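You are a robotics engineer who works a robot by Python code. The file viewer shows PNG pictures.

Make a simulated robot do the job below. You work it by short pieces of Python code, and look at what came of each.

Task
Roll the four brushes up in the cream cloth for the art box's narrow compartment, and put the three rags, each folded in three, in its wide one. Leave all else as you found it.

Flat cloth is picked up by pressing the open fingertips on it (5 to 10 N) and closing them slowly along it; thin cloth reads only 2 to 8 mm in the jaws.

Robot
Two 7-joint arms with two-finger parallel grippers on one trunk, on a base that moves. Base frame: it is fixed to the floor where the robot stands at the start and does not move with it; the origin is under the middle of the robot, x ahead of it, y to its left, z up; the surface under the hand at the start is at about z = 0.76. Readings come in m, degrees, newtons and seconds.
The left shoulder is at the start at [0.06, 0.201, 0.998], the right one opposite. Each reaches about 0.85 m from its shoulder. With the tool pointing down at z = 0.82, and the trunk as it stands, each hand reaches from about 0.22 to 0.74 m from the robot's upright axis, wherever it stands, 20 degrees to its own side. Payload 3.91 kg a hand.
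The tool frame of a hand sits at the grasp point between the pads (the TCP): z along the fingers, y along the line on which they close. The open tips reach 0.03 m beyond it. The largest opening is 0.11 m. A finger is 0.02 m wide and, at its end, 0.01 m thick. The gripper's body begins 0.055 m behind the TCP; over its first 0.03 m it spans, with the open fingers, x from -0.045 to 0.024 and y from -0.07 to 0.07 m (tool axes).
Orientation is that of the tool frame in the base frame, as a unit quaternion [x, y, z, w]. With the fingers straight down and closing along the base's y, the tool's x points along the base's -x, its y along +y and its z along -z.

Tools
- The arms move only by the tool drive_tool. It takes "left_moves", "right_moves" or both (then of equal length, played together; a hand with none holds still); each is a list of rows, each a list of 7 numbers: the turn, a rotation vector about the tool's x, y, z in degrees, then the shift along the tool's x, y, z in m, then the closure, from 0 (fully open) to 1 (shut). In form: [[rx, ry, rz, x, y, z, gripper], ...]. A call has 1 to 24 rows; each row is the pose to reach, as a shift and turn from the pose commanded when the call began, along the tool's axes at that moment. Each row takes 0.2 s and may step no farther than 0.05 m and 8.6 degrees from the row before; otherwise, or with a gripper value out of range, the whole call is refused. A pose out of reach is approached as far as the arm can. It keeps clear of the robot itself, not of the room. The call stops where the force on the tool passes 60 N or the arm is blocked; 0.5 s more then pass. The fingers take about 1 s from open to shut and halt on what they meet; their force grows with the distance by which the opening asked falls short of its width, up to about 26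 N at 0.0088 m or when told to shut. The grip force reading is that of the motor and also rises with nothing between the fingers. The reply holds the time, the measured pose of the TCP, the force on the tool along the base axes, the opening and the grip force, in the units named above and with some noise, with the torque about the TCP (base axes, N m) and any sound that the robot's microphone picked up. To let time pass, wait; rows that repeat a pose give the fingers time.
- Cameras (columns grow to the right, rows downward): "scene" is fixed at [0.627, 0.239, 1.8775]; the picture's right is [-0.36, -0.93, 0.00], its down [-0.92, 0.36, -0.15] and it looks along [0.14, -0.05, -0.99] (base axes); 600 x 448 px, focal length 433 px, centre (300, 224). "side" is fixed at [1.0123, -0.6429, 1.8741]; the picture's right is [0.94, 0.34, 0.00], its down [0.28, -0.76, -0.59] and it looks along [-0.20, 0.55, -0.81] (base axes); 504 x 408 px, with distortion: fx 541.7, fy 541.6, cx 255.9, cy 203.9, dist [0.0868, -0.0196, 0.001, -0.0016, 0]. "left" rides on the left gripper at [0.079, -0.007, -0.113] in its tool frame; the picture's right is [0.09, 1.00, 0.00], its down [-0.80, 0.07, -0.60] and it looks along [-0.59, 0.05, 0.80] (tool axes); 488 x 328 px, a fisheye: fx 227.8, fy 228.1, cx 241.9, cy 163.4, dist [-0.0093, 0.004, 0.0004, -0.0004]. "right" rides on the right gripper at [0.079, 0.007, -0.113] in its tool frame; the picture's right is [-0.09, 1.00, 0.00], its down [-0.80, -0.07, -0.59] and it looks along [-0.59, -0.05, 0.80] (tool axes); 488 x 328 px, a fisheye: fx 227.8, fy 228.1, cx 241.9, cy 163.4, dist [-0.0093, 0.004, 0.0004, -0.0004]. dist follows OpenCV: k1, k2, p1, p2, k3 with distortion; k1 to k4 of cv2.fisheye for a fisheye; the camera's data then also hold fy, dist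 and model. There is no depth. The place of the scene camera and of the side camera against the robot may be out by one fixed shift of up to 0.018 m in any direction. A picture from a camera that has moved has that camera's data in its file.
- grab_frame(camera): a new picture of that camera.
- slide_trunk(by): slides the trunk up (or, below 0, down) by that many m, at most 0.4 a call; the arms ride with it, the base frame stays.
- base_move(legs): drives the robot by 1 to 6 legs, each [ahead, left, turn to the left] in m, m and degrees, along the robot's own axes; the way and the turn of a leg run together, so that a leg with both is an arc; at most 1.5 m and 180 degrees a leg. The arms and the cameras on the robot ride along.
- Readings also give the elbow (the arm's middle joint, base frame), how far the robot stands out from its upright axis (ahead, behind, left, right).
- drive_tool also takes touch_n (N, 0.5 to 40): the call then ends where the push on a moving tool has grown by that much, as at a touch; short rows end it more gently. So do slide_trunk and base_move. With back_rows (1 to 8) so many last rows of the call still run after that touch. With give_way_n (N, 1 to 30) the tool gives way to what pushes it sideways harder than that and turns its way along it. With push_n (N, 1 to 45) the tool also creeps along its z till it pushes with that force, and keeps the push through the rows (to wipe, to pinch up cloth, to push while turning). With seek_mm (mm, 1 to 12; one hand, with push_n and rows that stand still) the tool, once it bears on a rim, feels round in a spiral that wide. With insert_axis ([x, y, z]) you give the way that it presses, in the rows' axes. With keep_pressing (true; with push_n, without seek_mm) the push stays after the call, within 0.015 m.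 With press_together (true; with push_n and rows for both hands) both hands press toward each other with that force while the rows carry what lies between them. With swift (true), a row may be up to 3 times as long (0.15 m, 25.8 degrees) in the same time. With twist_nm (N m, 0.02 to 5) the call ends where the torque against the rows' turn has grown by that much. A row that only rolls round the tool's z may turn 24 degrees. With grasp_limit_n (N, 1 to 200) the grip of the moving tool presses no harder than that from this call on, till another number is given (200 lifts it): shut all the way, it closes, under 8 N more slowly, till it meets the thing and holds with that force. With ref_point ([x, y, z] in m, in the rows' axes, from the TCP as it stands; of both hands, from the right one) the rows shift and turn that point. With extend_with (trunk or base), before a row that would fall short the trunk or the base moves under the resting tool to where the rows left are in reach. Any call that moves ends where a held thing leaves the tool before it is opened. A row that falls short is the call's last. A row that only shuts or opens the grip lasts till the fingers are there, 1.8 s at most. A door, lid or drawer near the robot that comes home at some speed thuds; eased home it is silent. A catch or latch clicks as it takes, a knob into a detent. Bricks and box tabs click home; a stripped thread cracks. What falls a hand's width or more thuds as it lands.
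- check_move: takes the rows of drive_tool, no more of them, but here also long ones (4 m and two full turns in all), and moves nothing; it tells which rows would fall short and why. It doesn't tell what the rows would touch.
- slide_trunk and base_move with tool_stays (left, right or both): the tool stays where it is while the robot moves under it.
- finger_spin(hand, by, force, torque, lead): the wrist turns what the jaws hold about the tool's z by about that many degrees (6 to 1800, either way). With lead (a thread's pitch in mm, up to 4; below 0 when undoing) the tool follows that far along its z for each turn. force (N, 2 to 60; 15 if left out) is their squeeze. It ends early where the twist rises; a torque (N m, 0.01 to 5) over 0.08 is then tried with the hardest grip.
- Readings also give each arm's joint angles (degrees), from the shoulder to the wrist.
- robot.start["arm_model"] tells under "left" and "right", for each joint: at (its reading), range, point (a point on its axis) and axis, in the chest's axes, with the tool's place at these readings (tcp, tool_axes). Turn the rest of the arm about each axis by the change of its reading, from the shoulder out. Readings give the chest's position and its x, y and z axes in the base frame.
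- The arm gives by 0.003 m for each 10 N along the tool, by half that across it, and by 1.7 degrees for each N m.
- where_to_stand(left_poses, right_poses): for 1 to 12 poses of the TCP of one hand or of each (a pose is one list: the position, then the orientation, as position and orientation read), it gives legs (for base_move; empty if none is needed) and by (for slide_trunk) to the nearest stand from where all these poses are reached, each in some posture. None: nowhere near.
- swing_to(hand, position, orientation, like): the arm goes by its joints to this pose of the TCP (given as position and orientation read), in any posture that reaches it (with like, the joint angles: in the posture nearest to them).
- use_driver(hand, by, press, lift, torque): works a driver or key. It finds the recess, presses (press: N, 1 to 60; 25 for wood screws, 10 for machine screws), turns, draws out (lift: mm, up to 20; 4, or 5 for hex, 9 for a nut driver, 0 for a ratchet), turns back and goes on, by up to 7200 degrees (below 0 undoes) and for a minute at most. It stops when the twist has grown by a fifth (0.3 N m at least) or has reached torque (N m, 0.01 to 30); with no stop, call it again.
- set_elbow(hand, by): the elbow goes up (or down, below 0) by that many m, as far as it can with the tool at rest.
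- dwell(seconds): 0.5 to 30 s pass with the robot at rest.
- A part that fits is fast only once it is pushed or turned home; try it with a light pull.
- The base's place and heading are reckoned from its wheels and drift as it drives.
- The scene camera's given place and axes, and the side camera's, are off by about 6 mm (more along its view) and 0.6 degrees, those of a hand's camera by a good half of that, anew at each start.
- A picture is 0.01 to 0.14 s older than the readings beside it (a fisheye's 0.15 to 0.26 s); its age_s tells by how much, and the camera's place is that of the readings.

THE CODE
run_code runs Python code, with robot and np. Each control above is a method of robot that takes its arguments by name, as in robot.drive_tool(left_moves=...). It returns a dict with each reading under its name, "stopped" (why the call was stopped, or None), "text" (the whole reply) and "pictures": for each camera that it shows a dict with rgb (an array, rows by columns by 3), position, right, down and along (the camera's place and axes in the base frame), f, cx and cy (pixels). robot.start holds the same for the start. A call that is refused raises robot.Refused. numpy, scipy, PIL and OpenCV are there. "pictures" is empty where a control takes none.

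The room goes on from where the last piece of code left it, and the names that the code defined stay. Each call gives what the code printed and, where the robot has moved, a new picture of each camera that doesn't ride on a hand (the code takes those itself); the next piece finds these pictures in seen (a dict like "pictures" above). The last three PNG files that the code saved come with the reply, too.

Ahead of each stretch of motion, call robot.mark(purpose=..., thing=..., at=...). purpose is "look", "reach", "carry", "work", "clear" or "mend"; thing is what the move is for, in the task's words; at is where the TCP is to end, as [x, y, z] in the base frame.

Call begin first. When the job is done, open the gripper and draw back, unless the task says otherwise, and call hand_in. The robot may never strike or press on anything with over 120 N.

Request:
begin()

```text
The code runs in /workdir/runs/start0.
time: 0.0
left_position: [0.3966, 0.4451, 0.9277]
left_orientation: [0.0, 1.0, -0.001, -0.001]
left_ft_force: [0.0, 0.0, 0.0]
left_moment: [0.0, 0.0, 0.0]
left_width: 0.1099
left_gripper_force: 0.1
left_joint angles: [26.7, 15.6, -2.2, 96.0, -19.6, 59.9, -20.1]
left_elbow: [0.141, 0.351, 1.29]
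right_position: [0.445, 0.0023, 0.9619]
right_orientation: [-0.001, 1.0, -0.001, -0.001]
right_ft_force: [0.0, 0.0, 0.0]
right_moment: [0.0, 0.0, 0.0]
right_width: 0.1099
right_gripper_force: 0.1
right_joint angles: [-44.8, 38.0, -17.5, 88.6, -7.4, 65.1, 33.5]
right_elbow: [0.208, -0.155, 1.299]
trunk travel left (down, up): [-0.442, 0.148]
robot x, y, heading: [-0.0027, 0.0017, 0.2]
stands out: [0.5, 0.29, 0.52, 0.3]
chest position: [0.0017, 0.0011, 0.9982]
chest axes: [[1.0, 0.0, -0.0017], [0.0, 1.0, -0.0011], [0.0017, 0.0011, 1.0]]
at 0 s; pictures: scene, side
```

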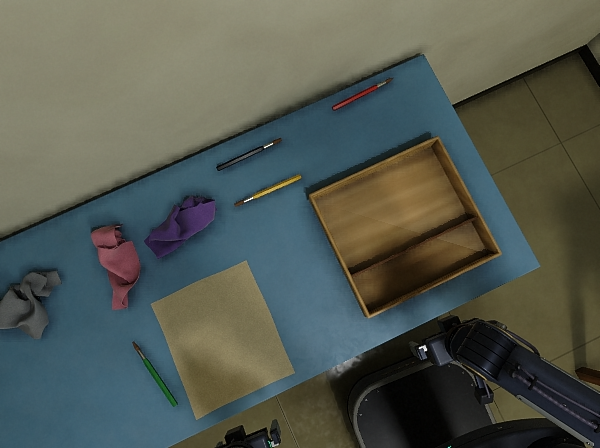

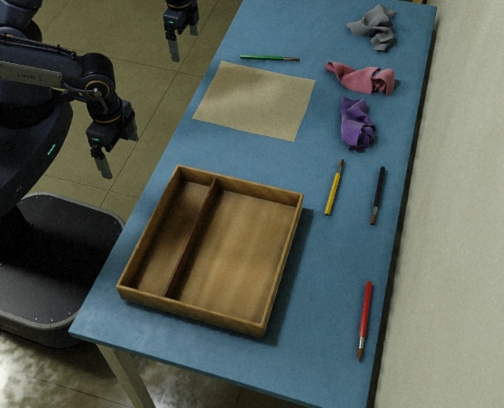

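```python
import cv2, json
from PIL import Image
from scipy.spatial.transform import Rotation as R
print(robot.start.keys())
for k,v in robot.start['pictures'].items():
    print(k, {kk:(vv if kk!='rgb' else vv.shape) for kk,vv in v.items()})
print(robot.start['arm_model'])
def save(img,name,s=2):
    im=Image.fromarray(np.asarray(img).astype(np.uint8))
    im=im.resize((int(im.width*s),int(im.height*s)),Image.BICUBIC); im.save(name)
P0=robot.start['pictures']
save(P0['scene']['rgb'],'scene.png',2.5)
save(P0['side']['rgb'],'side.png',2.5)
r=robot.grab_frame(camera='left'); print(r['text']); 
pl=r['pictures']['left']
r=robot.grab_frame(camera='right'); pr=r['pictures']['right']
print({kk:(vv if kk!='rgb' else vv.shape) for kk,vv in pl.items()})
save(np.vstack([pl['rgb'],pr['rgb']]),'hands.png',2)
```

```text
dict_keys(['stopped', 'text', 'time', 'left_position', 'left_orientation', 'left_ft_force', 'left_moment', 'left_width', 'left_gripper_force', 'left_joint angles', 'left_elbow', 'right_position', 'right_orientation', 'right_ft_force', 'right_moment', 'right_width', 'right_gripper_force', 'right_joint angles', 'right_elbow', 'trunk travel left (down, up)', 'robot x, y, heading', 'stands out', 'chest position', 'chest axes', 'pictures', 'arm_model'])
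scene {'position': array([0.627 , 0.239 , 1.8775]), 'right': array([-0.3603, -0.9328,  0.    ]), 'down': array([-0.9224,  0.3562, -0.149 ]), 'along': array([ 0.139 , -0.0537, -0.9888]), 'f': 433.0, 'cx': 300.0, 'cy': 224.0, 'age_s': 0.038, 'rgb': (448, 600, 3)}
right {'position': array([0.3669, 0.0089, 1.0742]), 'right': array([ 0.0872,  0.9962, -0.0027]), 'down': array([ 0.8031, -0.0687,  0.592 ]), 'along': array([ 0.5895, -0.0538, -0.8061]), 'f': 227.8, 'cx': 241.9, 'cy': 163.4, 'fy': 228.1, 'dist': array([-0.0093,  0.004 ,  0.0004, -0.0004]), 'model': 'fisheye', 'age_s': 0.211, 'rgb': (328, 488, 3)}
left {'position': array([0.3184, 0.4383, 1.0405]), 'right': array([-0.0874,  0.9961, -0.002 ]), 'down': array([0.8027, 0.0716, 0.5921]), 'along': array([ 0.59  ,  0.0502, -0.8059]), 'f': 227.8, 'cx': 241.9, 'cy': 163.4, 'fy': 228.1, 'dist': array([-0.0093,  0.004 ,  0.0004, -0.0004]), 'model': 'fisheye', 'age_s': 0.171, 'rgb': (328, 488, 3)}
side {'position': array([ 1.0123, -0.6429,  1.8741]), 'right': array([0.9392, 0.3435, 0.    ]), 'down': array([ 0.2776, -0.759 , -0.5889]), 'along': array([-0.2023,  0.5531, -0.8082]), 'f': 541.7, 'cx': 255.9, 'cy': 203.9, 'fy': 541.6, 'dist': array([ 0.0868, -0.0196,  0.001 , -0.0016,  0.    ]), 'model': 'radial', 'age_s': 0.041, 'rgb': (408, 504, 3)}
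{'left': {'at': [26.66, 15.61, -2.22, 96.03, -19.61, 59.92, -20.12], 'range': [[-129.0, 129.0], [-84.0, 118.0], [-147.0, 147.0], [2.0, 152.0], [-164.0, 164.0], [-115.0, 115.0], [-172.0, 172.0]], 'point': [[0.0586, 0.1453, -0.1507], [0.0583, 0.2003, 0.0005], [0.0826, 0.2452, 0.0882], [0.1391, 0.3499, 0.2927], [0.2203, 0.3797, 0.2428], [0.393, 0.4429, 0.1369], [0.3931, 0.443, 0.0669]], 'axis': [[-0.0016, 0.3419, 0.9398], [-0.4481, 0.8399, -0.3063], [-0.239, -0.4427, -0.8643], [-0.4811, 0.8271, -0.2906], [-0.8137, -0.2979, 0.4991], [-0.3437, 0.9391, 0.0001], [-0.0022, -0.001, 1.0]], 'slides': [False, False, False, False, False, False, False], 'tcp': [0.3934, 0.4431, -0.0681], 'tool_axes': [[-1.0, 0.0003, -0.0022], [0.0003, 1.0, 0.001], [0.0022, 0.001, -1.0]]}, 'right': {'at': [-44.79, 37.95, -17.47, 88.59, -7.35, 65.14, 33.52], 'range': [[-129.0, 129.0], [-84.0, 118.0], [-147.0, 147.0], [2.0, 152.0], [-164.0, 164.0], [-115.0, 115.0], [-172.0, 172.0]], 'point': [[0.0586, -0.1471, -0.151], [0.0583, -0.2025, 0.0001], [0.1024, -0.1887, 0.0904], [0.2053, -0.1567, 0.301], [0.2809, -0.1065, 0.2592], [0.4414, 0.0001, 0.1704], [0.4415, 0.0001, 0.1004]], 'axis': [[0.0016, 0.3439, -0.939], [-0.7049, 0.6664, 0.2429], [0.435, 0.1356, 0.8902], [-0.5041, 0.8558, 0.1159], [0.7566, 0.5023, -0.4187], [-0.5533, 0.833, -0.0003], [0.0017, 0.0008, -1.0]], 'slides': [False, False, False, False, False, False, False], 'tcp': [0.4417, 0.0002, -0.0346], 'tool_axes': [[-1.0, -0.0012, -0.0017], [-0.0012, 1.0, 0.0008], [0.0017, 0.0008, -1.0]]}}
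taken
{'position': array([0.3184, 0.4383, 1.0405]), 'right': array([-0.0874,  0.9961, -0.002 ]), 'down': array([0.8027, 0.0716, 0.5921]), 'along': array([ 0.59  ,  0.0502, -0.8059]), 'f': 227.8, 'cx': 241.9, 'cy': 163.4, 'fy': 228.1, 'dist': array([-0.0093,  0.004 ,  0.0004, -0.0004]), 'model': 'fisheye', 'age_s': 0.171, 'rgb': (328, 488, 3)}
at 0 s; pictures: scene.png, side.png, hands.png
```

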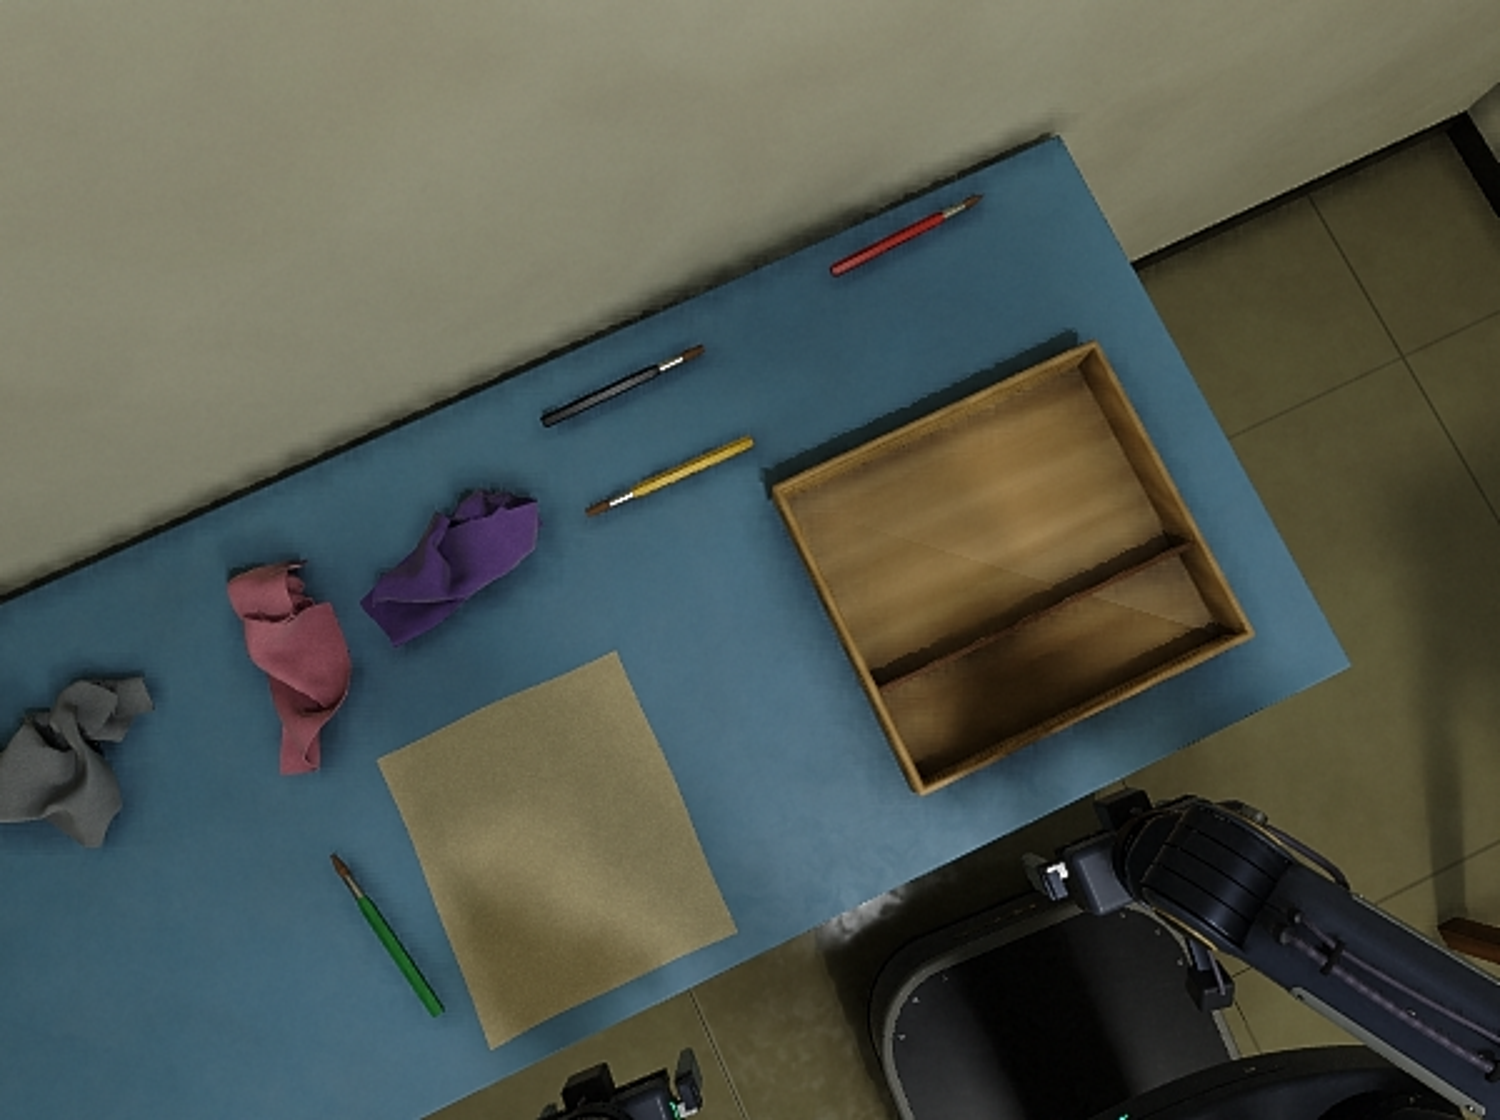

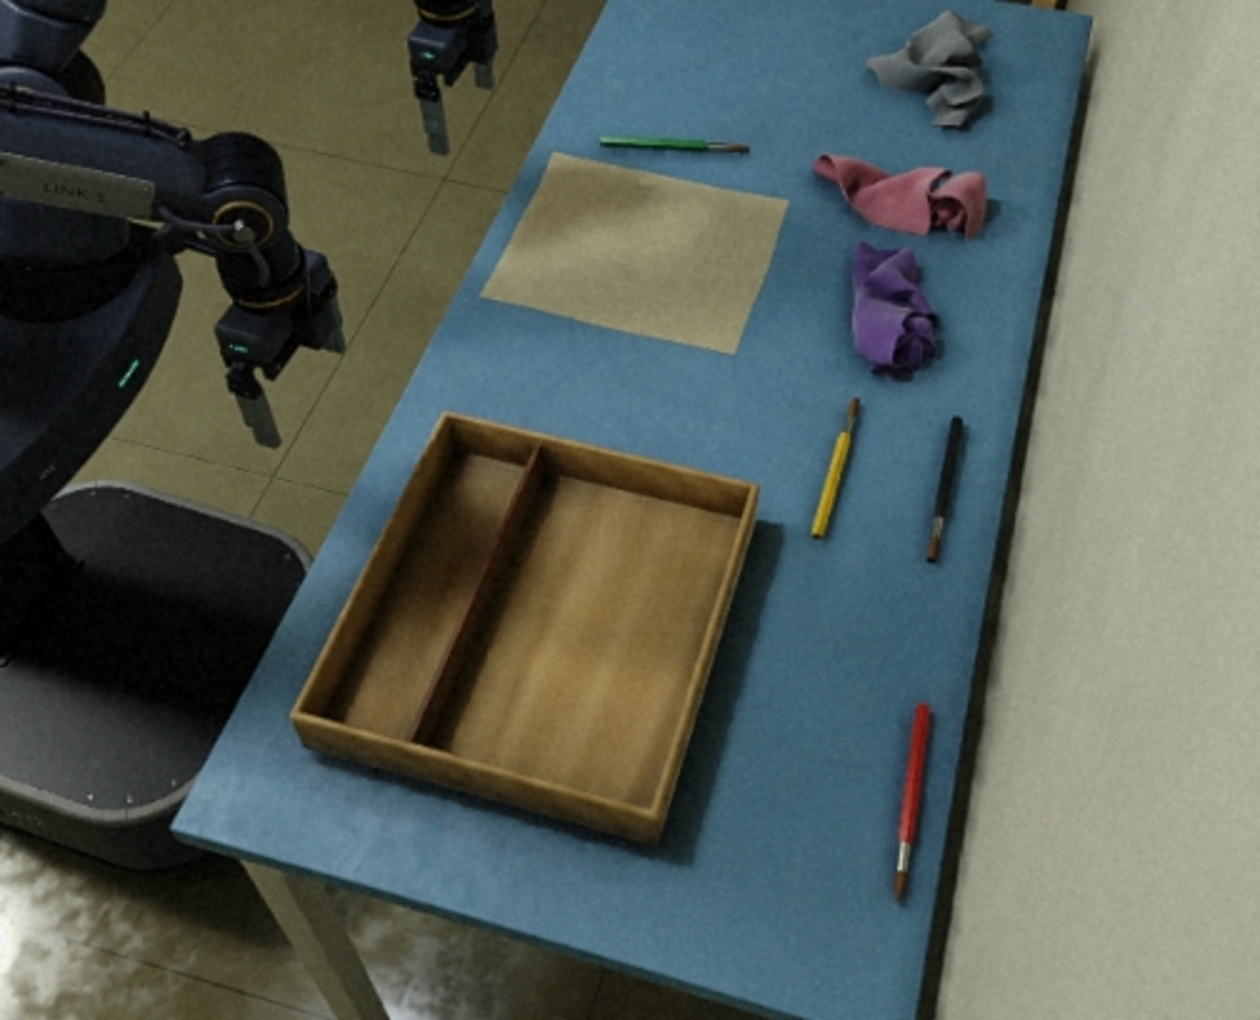

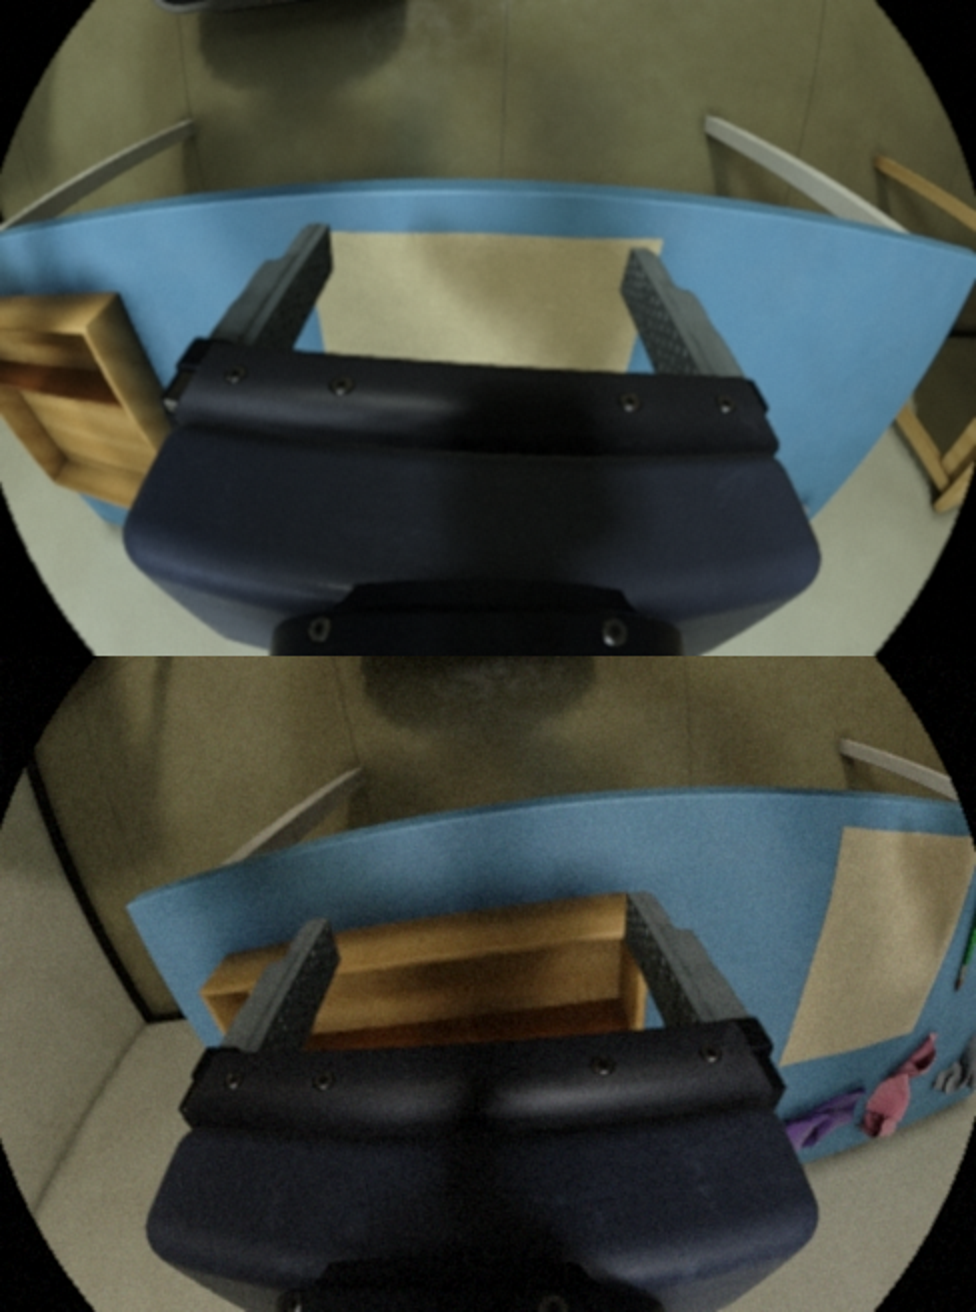

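```python
def ray(p,u,v):
    fx=p['f']; fy=p.get('fy',fx)
    K=np.array([[fx,0,p['cx']],[0,fy,p['cy']],[0,0,1.]])
    pt=np.array([[[u,v]]],float)
    if p.get('model')=='fisheye':
        x=(u-p['cx'])/fx; y=(v-p['cy'])/fy; td=np.hypot(x,y); k=p['dist']; t=td
        for _ in range(10): t=td/(1+k[0]*t**2+k[1]*t**4+k[2]*t**6+k[3]*t**8)
        d=np.array([np.sin(t)*x/max(td,1e-9),np.sin(t)*y/max(td,1e-9),np.cos(t)])
    elif 'dist' in p:
        x,y=cv2.undistortPoints(pt,K,np.array(p['dist'])).ravel(); d=np.array([x,y,1])
    else: d=np.array([(u-p['cx'])/fx,(v-p['cy'])/fy,1])
    w=d[0]*p['right']+d[1]*p['down']+d[2]*p['along']
    return np.array(p['position']),w/np.linalg.norm(w)
def onz(p,u,v,z):
    o,d=ray(p,u,v); return o+d*(z-o[2])/d[2]
def proj(p,X):
    X=np.asarray(X,float).reshape(-1,3)-p['position']
    c=np.stack([X@p['right'],X@p['down'],X@p['along']],1)
    fx=p['f']; fy=p.get('fy',fx)
    if p.get('model')=='fisheye':
        r=np.hypot(c[:,0],c[:,1]); t=np.arctan2(r,c[:,2]); k=p['dist']
        td=t*(1+k[0]*t**2+k[1]*t**4+k[2]*t**6+k[3]*t**8)
        x=td*c[:,0]/np.maximum(r,1e-9); y=td*c[:,1]/np.maximum(r,1e-9)
    else:
        x=c[:,0]/c[:,2]; y=c[:,1]/c[:,2]
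        if 'dist' in p:
            k1,k2,p1,p2,k3=p['dist']; r2=x*x+y*y; g=1+k1*r2+k2*r2**2+k3*r2**3
            x,y=x*g+2*p1*x*y+p2*(r2+2*x*x), y*g+p1*(r2+2*y*y)+2*p2*x*y
    return np.stack([fx*x+p['cx'],fy*y+p['cy']],1)
def tri(obs):
    A=np.zeros((3,3)); b=np.zeros(3); rs=[]
    for p,u,v in obs:
        o,d=ray(p,u,v); M=np.eye(3)-np.outer(d,d); A+=M; b+=M@o; rs.append((o,M))
    X=np.linalg.solve(A,b)
    return X,[round(float(np.linalg.norm(M@(X-o))),4) for o,M in rs]
def s25(u,v,s=2.5): return ((u+.5)/s-.5,(v+.5)/s-.5)
sc=P0['scene']; sd=P0['side']
pairs={'cloth NL':((492,1049),(552,152)),'cloth NR':((737,932),(481,296)),'cloth FR':((616,651),(735,353)),'cloth FL':((378,760),(788,201)),
'table NR':((1350,665),(171,828)),'box NL':((920,794),(445,412)),'box NR':((1253,634),(292,716)),'box FR':((1096,342),(660,820)),'box FL':((773,488),(758,485)),
'red end':((833,272),(923,704)),'red tip':((982,198),(899,903)),'yel end':((752,441),(817,538)),'green end':((440,1014),(600,142))}
for k,(a,b) in pairs.items():
    X,e=tri([(sc,*s25(*a)),(sd,*s25(*b))]); print(k,X.round(4),e, onz(sc,*s25(*a),0.76).round(3), onz(sd,*s25(*b),0.76).round(3))
print('left cam', onz(pl,*s25(332,232,2),.76), onz(pl,*s25(662,240,2),.76))
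print('right cam', onz(pr,*s25(844,827-656,2),.76), onz(pr,*s25(783,1064-656,2),.76),onz(pr,*s25(913,1032-656,2),.76),onz(pr,*s25(129,906-656,2),.76))
```

```text
cloth NL [0.4356 0.5881 0.7709] [0.0092, 0.0092] [0.425 0.588 0.76 ] [0.439 0.603 0.76 ]
cloth NR [0.4534 0.3282 0.7731] [0.0106, 0.0106] [0.441 0.325 0.76 ] [0.457 0.343 0.76 ]
cloth FR [0.7529 0.344  0.7719] [0.0084, 0.0084] [0.746 0.342 0.76 ] [0.758 0.359 0.76 ]
cloth FL [0.7365 0.607  0.7656] [0.008, 0.008] [0.73  0.605 0.76 ] [0.742 0.618 0.76 ]
table NR [ 0.4716 -0.3428  0.7794] [0.0087, 0.0087] [ 0.461 -0.358  0.76 ] [ 0.471 -0.335  0.76 ]
box NL [0.5161 0.1165 0.8305] [0.0087, 0.0087] [0.5   0.105 0.76 ] [0.492 0.17  0.76 ]
box NR [ 0.5406 -0.2387  0.8364] [0.0087, 0.0087] [ 0.526 -0.278  0.76 ] [ 0.515 -0.206  0.76 ]
box FR [ 0.865  -0.2197  0.831 ] [0.0089, 0.0089] [ 0.872 -0.254  0.76 ] [ 0.864 -0.187  0.76 ]
box FL [0.8409 0.1377 0.8279] [0.0067, 0.0067] [0.848 0.128 0.76 ] [0.836 0.192 0.76 ]
red end [ 1.0463 -0.0128  0.7808] [0.0061, 0.0061] [ 1.048 -0.02   0.76 ] [1.053 0.002 0.76 ]
red tip [ 1.0685 -0.1959  0.7761] [0.0062, 0.0062] [ 1.069 -0.204  0.76 ] [ 1.075 -0.186  0.76 ]
yel end [0.9065 0.1346 0.7744] [0.0068, 0.0068] [0.904 0.131 0.76 ] [0.911 0.148 0.76 ]
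green end [0.4847 0.6248 0.7717] [0.0097, 0.0097] [0.474 0.625 0.76 ] [0.488 0.642 0.76 ]
left cam [0.45137013 0.34314063 0.76      ] [0.43603173 0.57470246 0.76      ]
right cam [0.45618083 0.3128317  0.76      ] [0.74746513 0.33623138 0.76      ] [0.73464874 0.59019068 0.76      ] [ 0.47646531 -0.3426301   0.76      ]
at 0 s; pictures: none, as the robot has not moved
```

```python
import time
def grab(cam,n=4):
    acc=None
    for i in range(n):
        p=robot.grab_frame(camera=cam)['pictures'][cam]
        acc=p['rgb'].astype(float) if acc is None else acc+p['rgb']
    p=dict(p); p['rgb']=(acc/n); return p
t=time.time()
A0={c:grab(c,6) for c in ['scene','side','left','right']}
print(time.time()-t)
def crop(p,u0,v0,u1,v1,s=6,gain=1.0,gamma=1.0,grid=10):
    img=np.clip(np.asarray(p['rgb'],float)*gain,0,255)
    img=255*(img/255)**gamma
    M=np.array([[s,0,-u0*s],[0,s,-v0*s]],float)
    out=cv2.warpAffine(img.astype(np.float32),M,(int((u1-u0)*s),int((v1-v0)*s)),flags=cv2.INTER_CUBIC)
    out=np.clip(out,0,255).astype(np.uint8).copy()
    if grid:
        for u in range(int(np.ceil(u0/grid))*grid,int(u1),grid):
            x=int((u-u0)*s); cv2.line(out,(x,0),(x,6),(255,255,0),1); cv2.putText(out,str(u),(x-10,18),0,0.35,(255,255,0),1)
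        for v in range(int(np.ceil(v0/grid))*grid,int(v1),grid):
            y=int((v-v0)*s); cv2.line(out,(0,y),(6,y),(255,255,0),1); cv2.putText(out,str(v),(8,y+4),0,0.35,(255,255,0),1)
    return out
Image.fromarray(crop(A0['scene'],0,180,230,350,s=6,gain=1.5)).save('a.png')
Image.fromarray(crop(A0['side'],310,0,420,160,s=7,gain=1.3)).save('b.png')
Image.fromarray(crop(A0['scene'],300,280,600,448,s=5,gain=1.5,gamma=.7)).save('c.png')
```

```text
7.249868631362915
at 0 s; pictures: a.png, b.png, c.png
```

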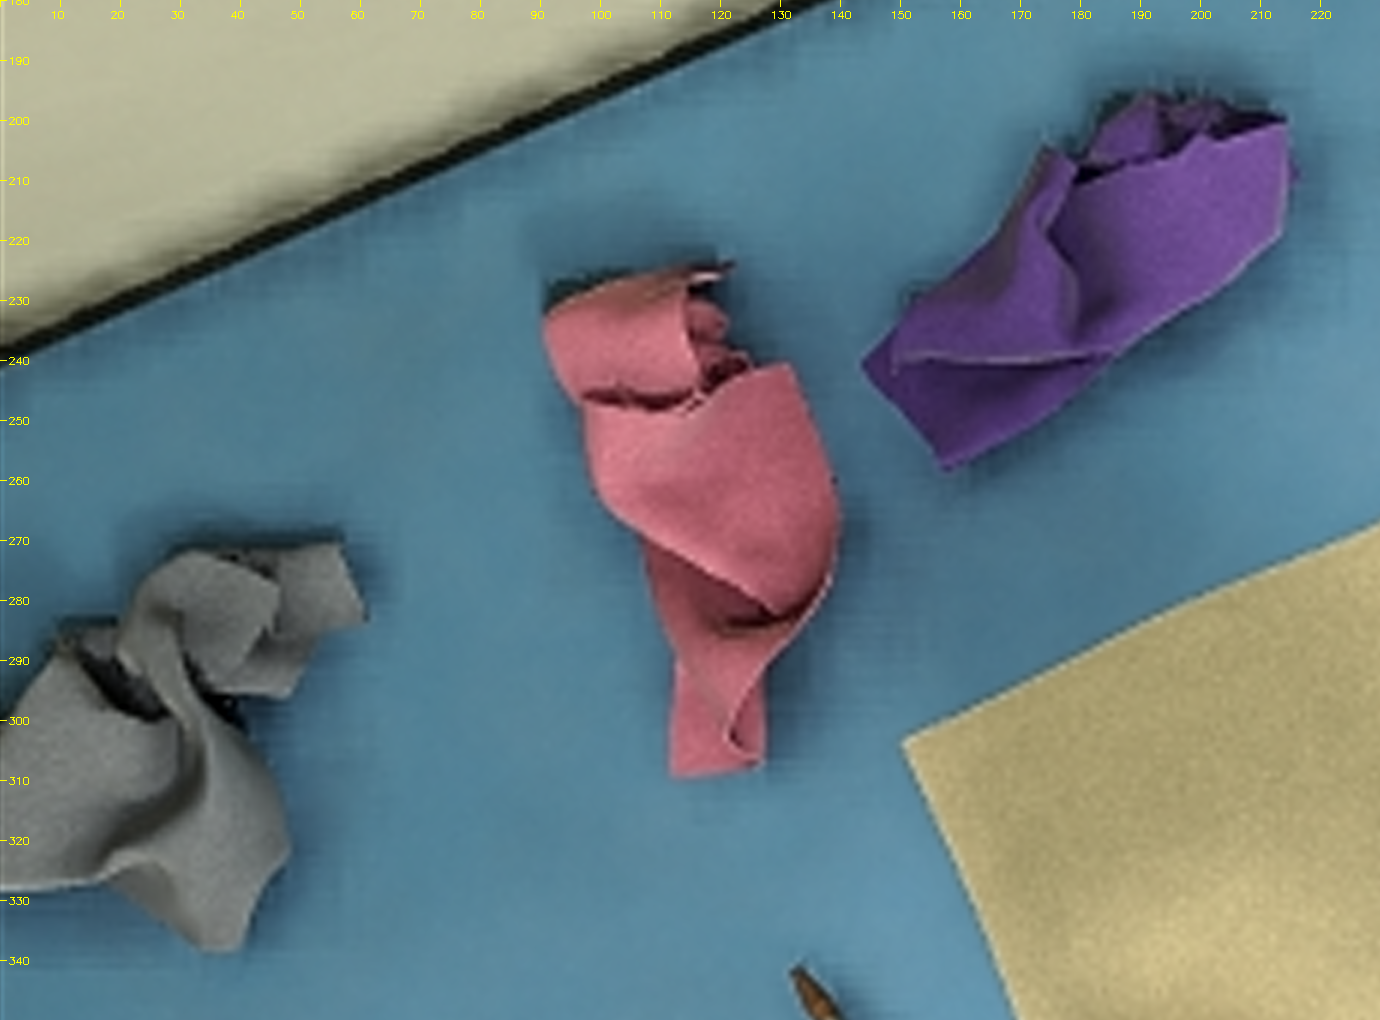

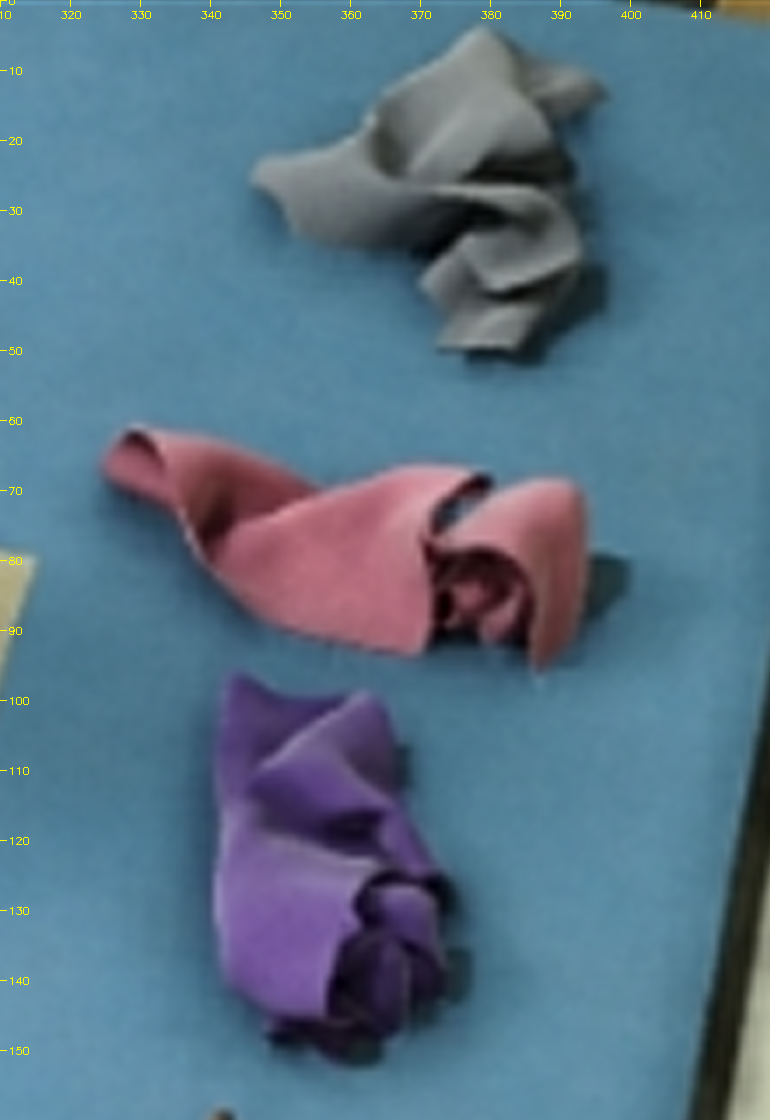

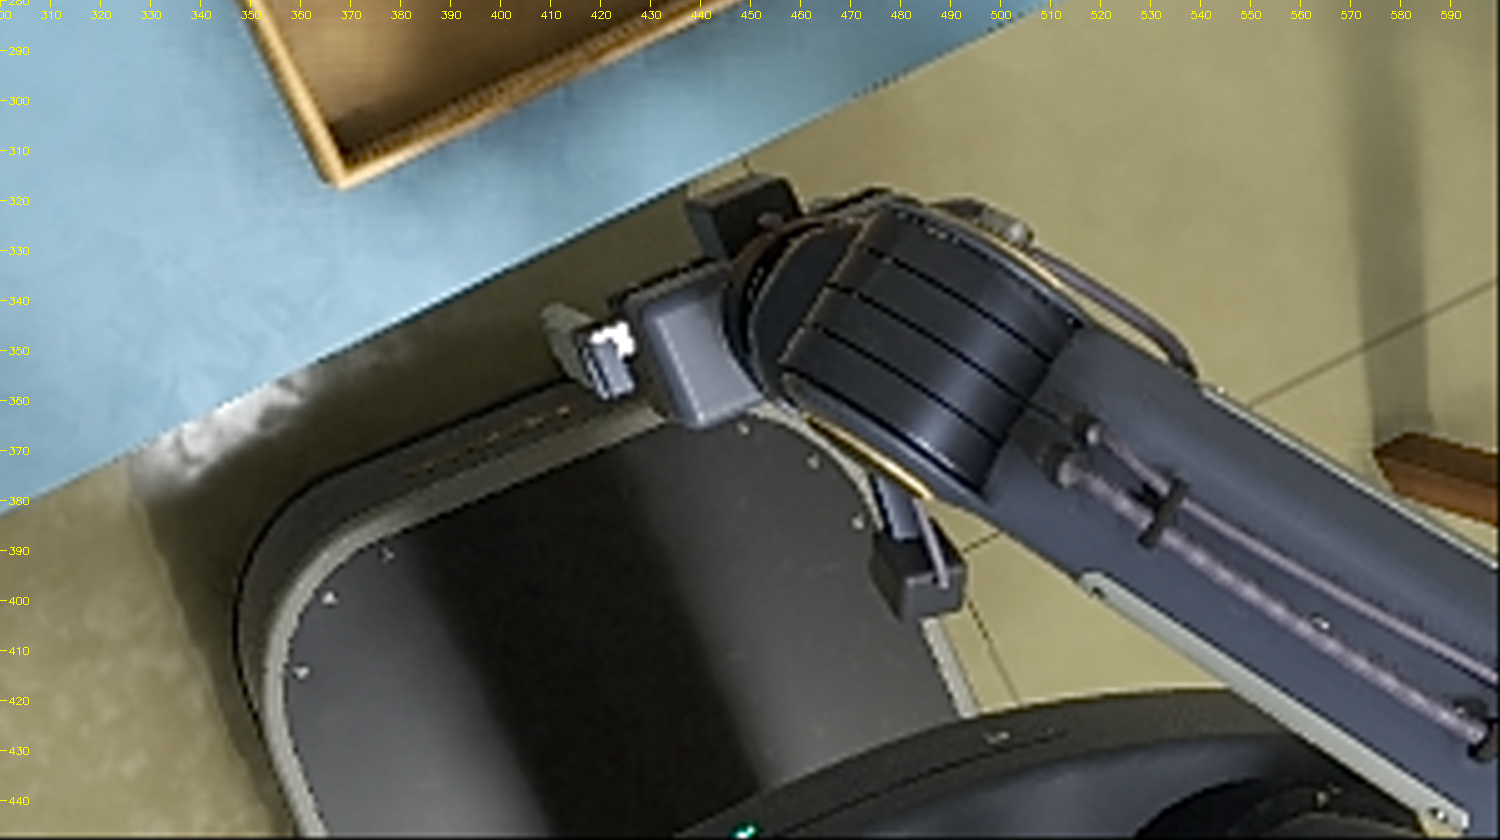

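```python
Image.fromarray(crop(A0['side'],90,0,330,200,s=6,gain=1.2)).save('a.png')
Image.fromarray(crop(A0['scene'],120,250,330,448,s=6,gain=1.5)).save('b.png')
a=crop(A0['left'],0,70,488,200,s=3,gain=1.1,grid=20); b=crop(A0['right'],0,50,488,260,s=3,gain=1.3,grid=20)
Image.fromarray(np.vstack([a,b])).save('c.png')
```

```text
at 0 s; pictures: a.png, b.png, c.png
```

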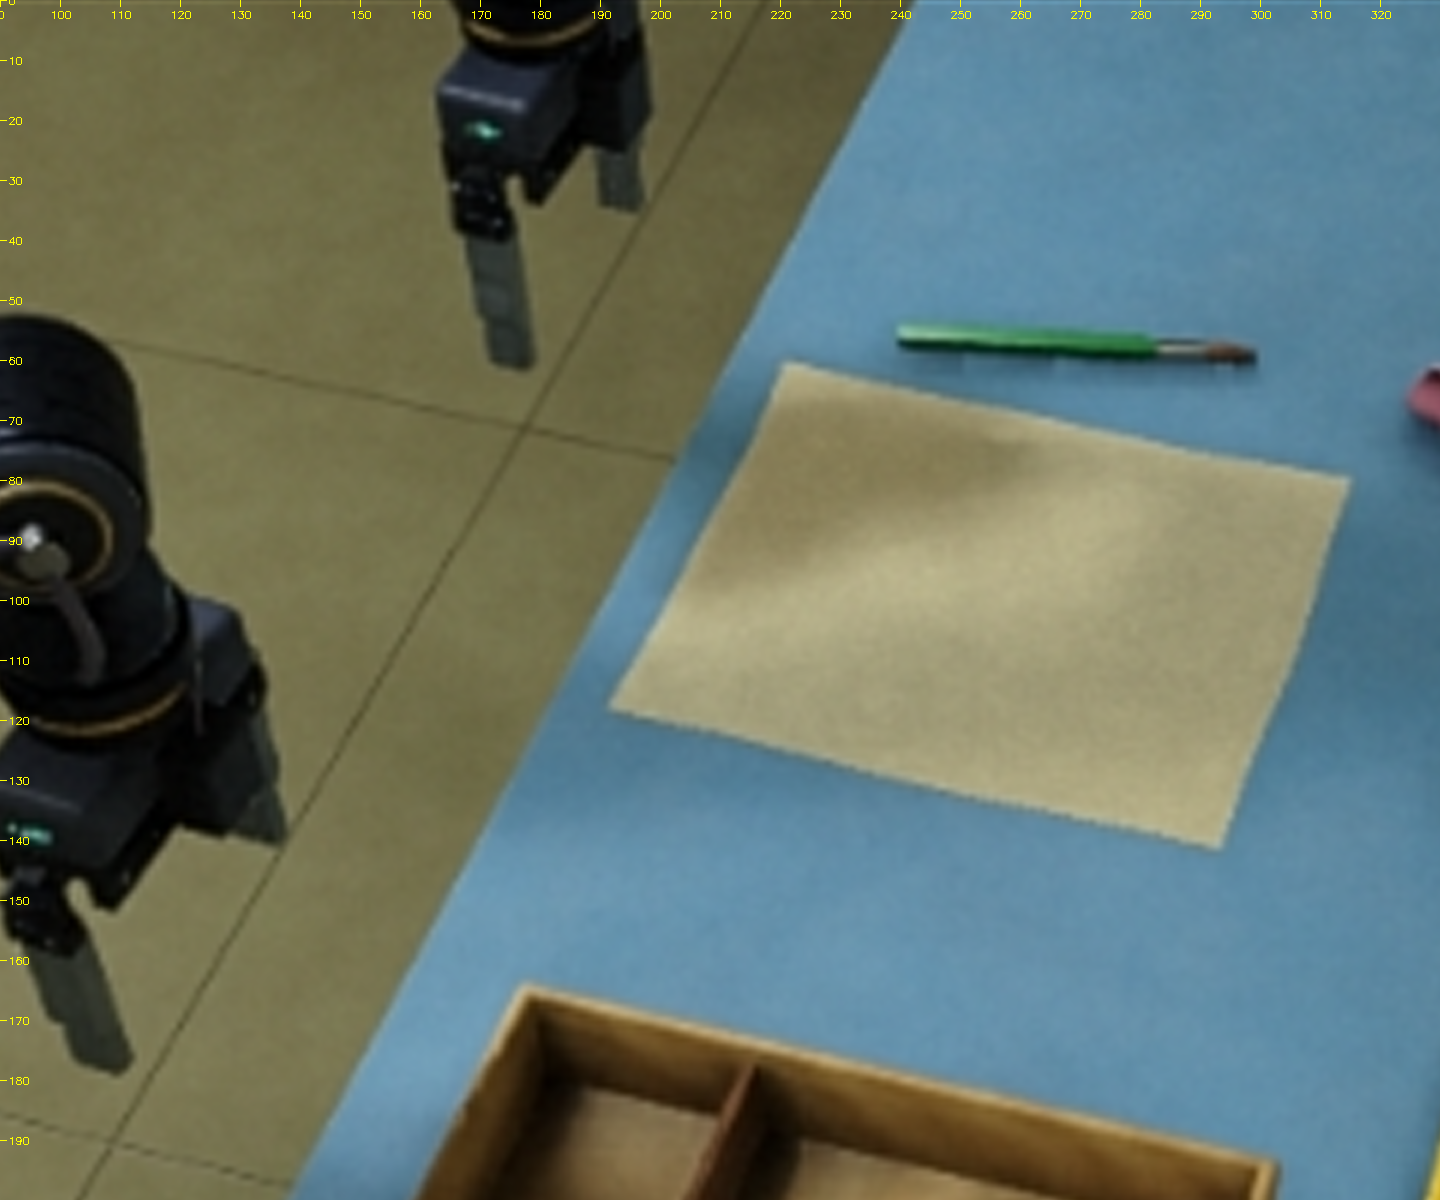

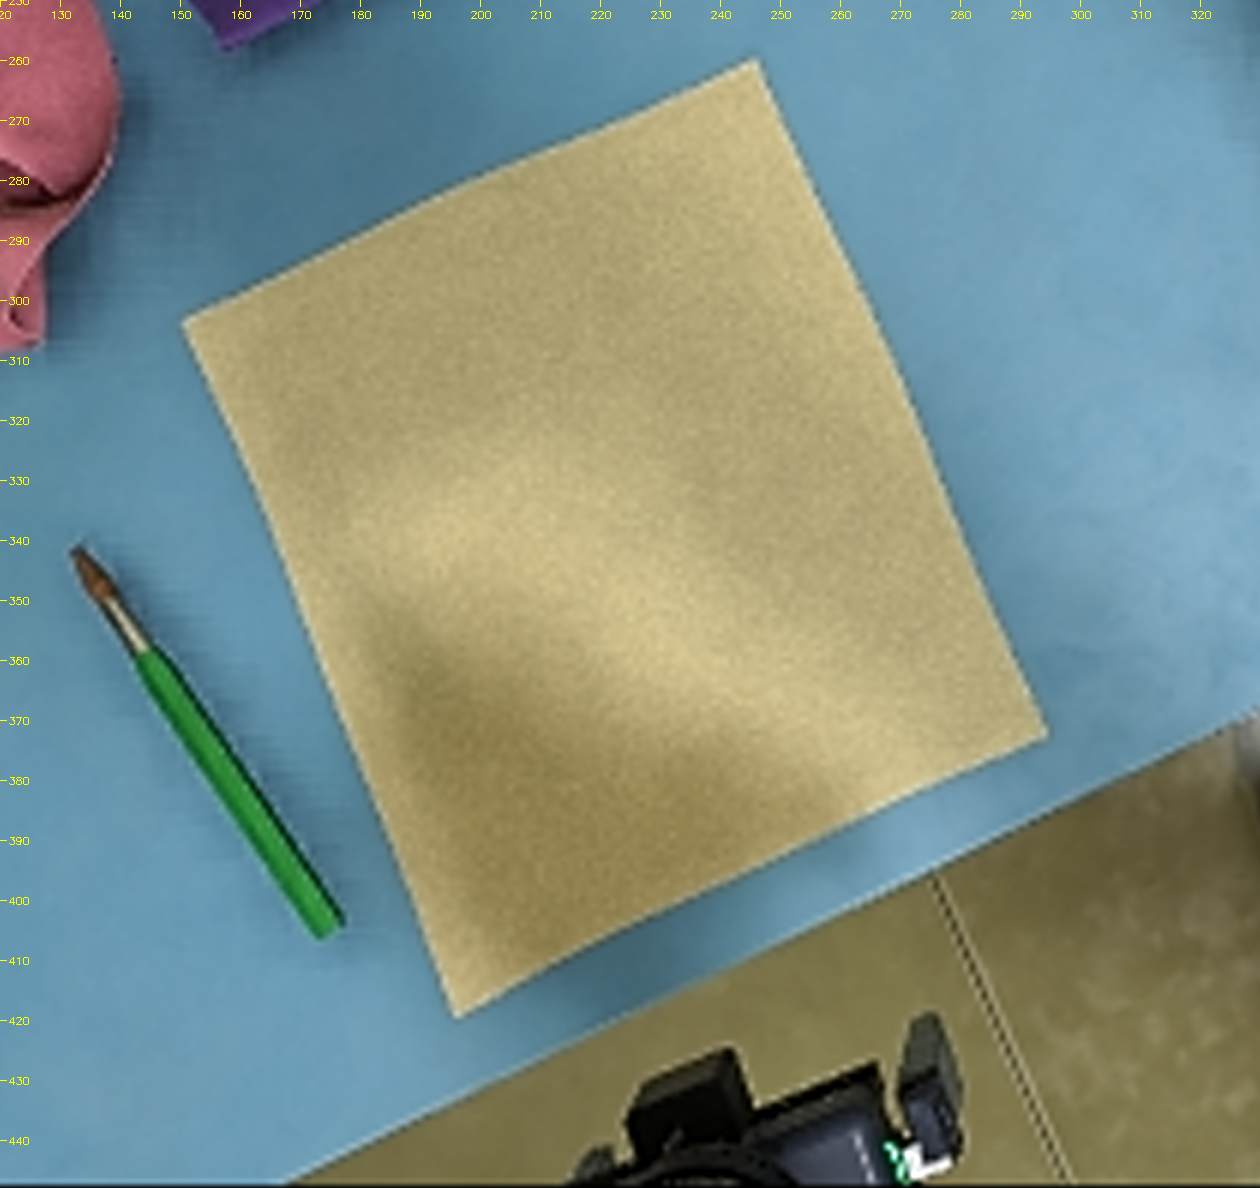

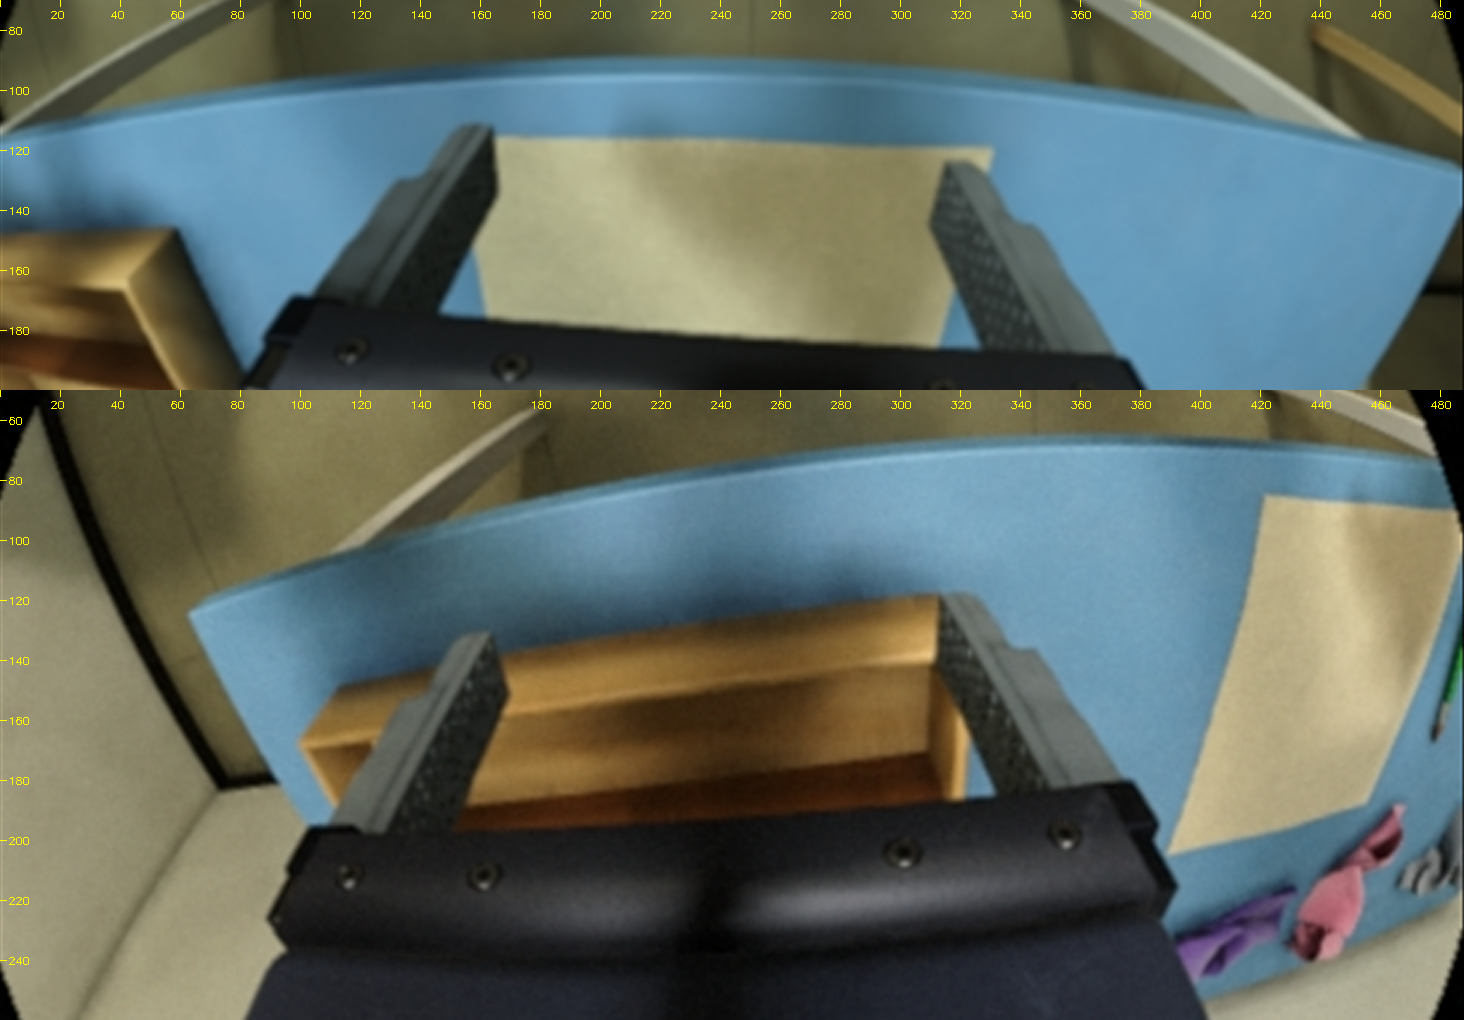

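```python
Image.fromarray(crop(A0['scene'],200,40,560,330,s=4,gain=1.6)).save('a.png')
Image.fromarray(crop(A0['side'],50,150,420,408,s=4,gain=1.2)).save('b.png')
Image.fromarray(crop(A0['side'],0,0,504,408,s=2.5,gain=1.6,gamma=.7,grid=20)).save('c.png')
```

```text
at 0 s; pictures: a.png, b.png, c.png
```

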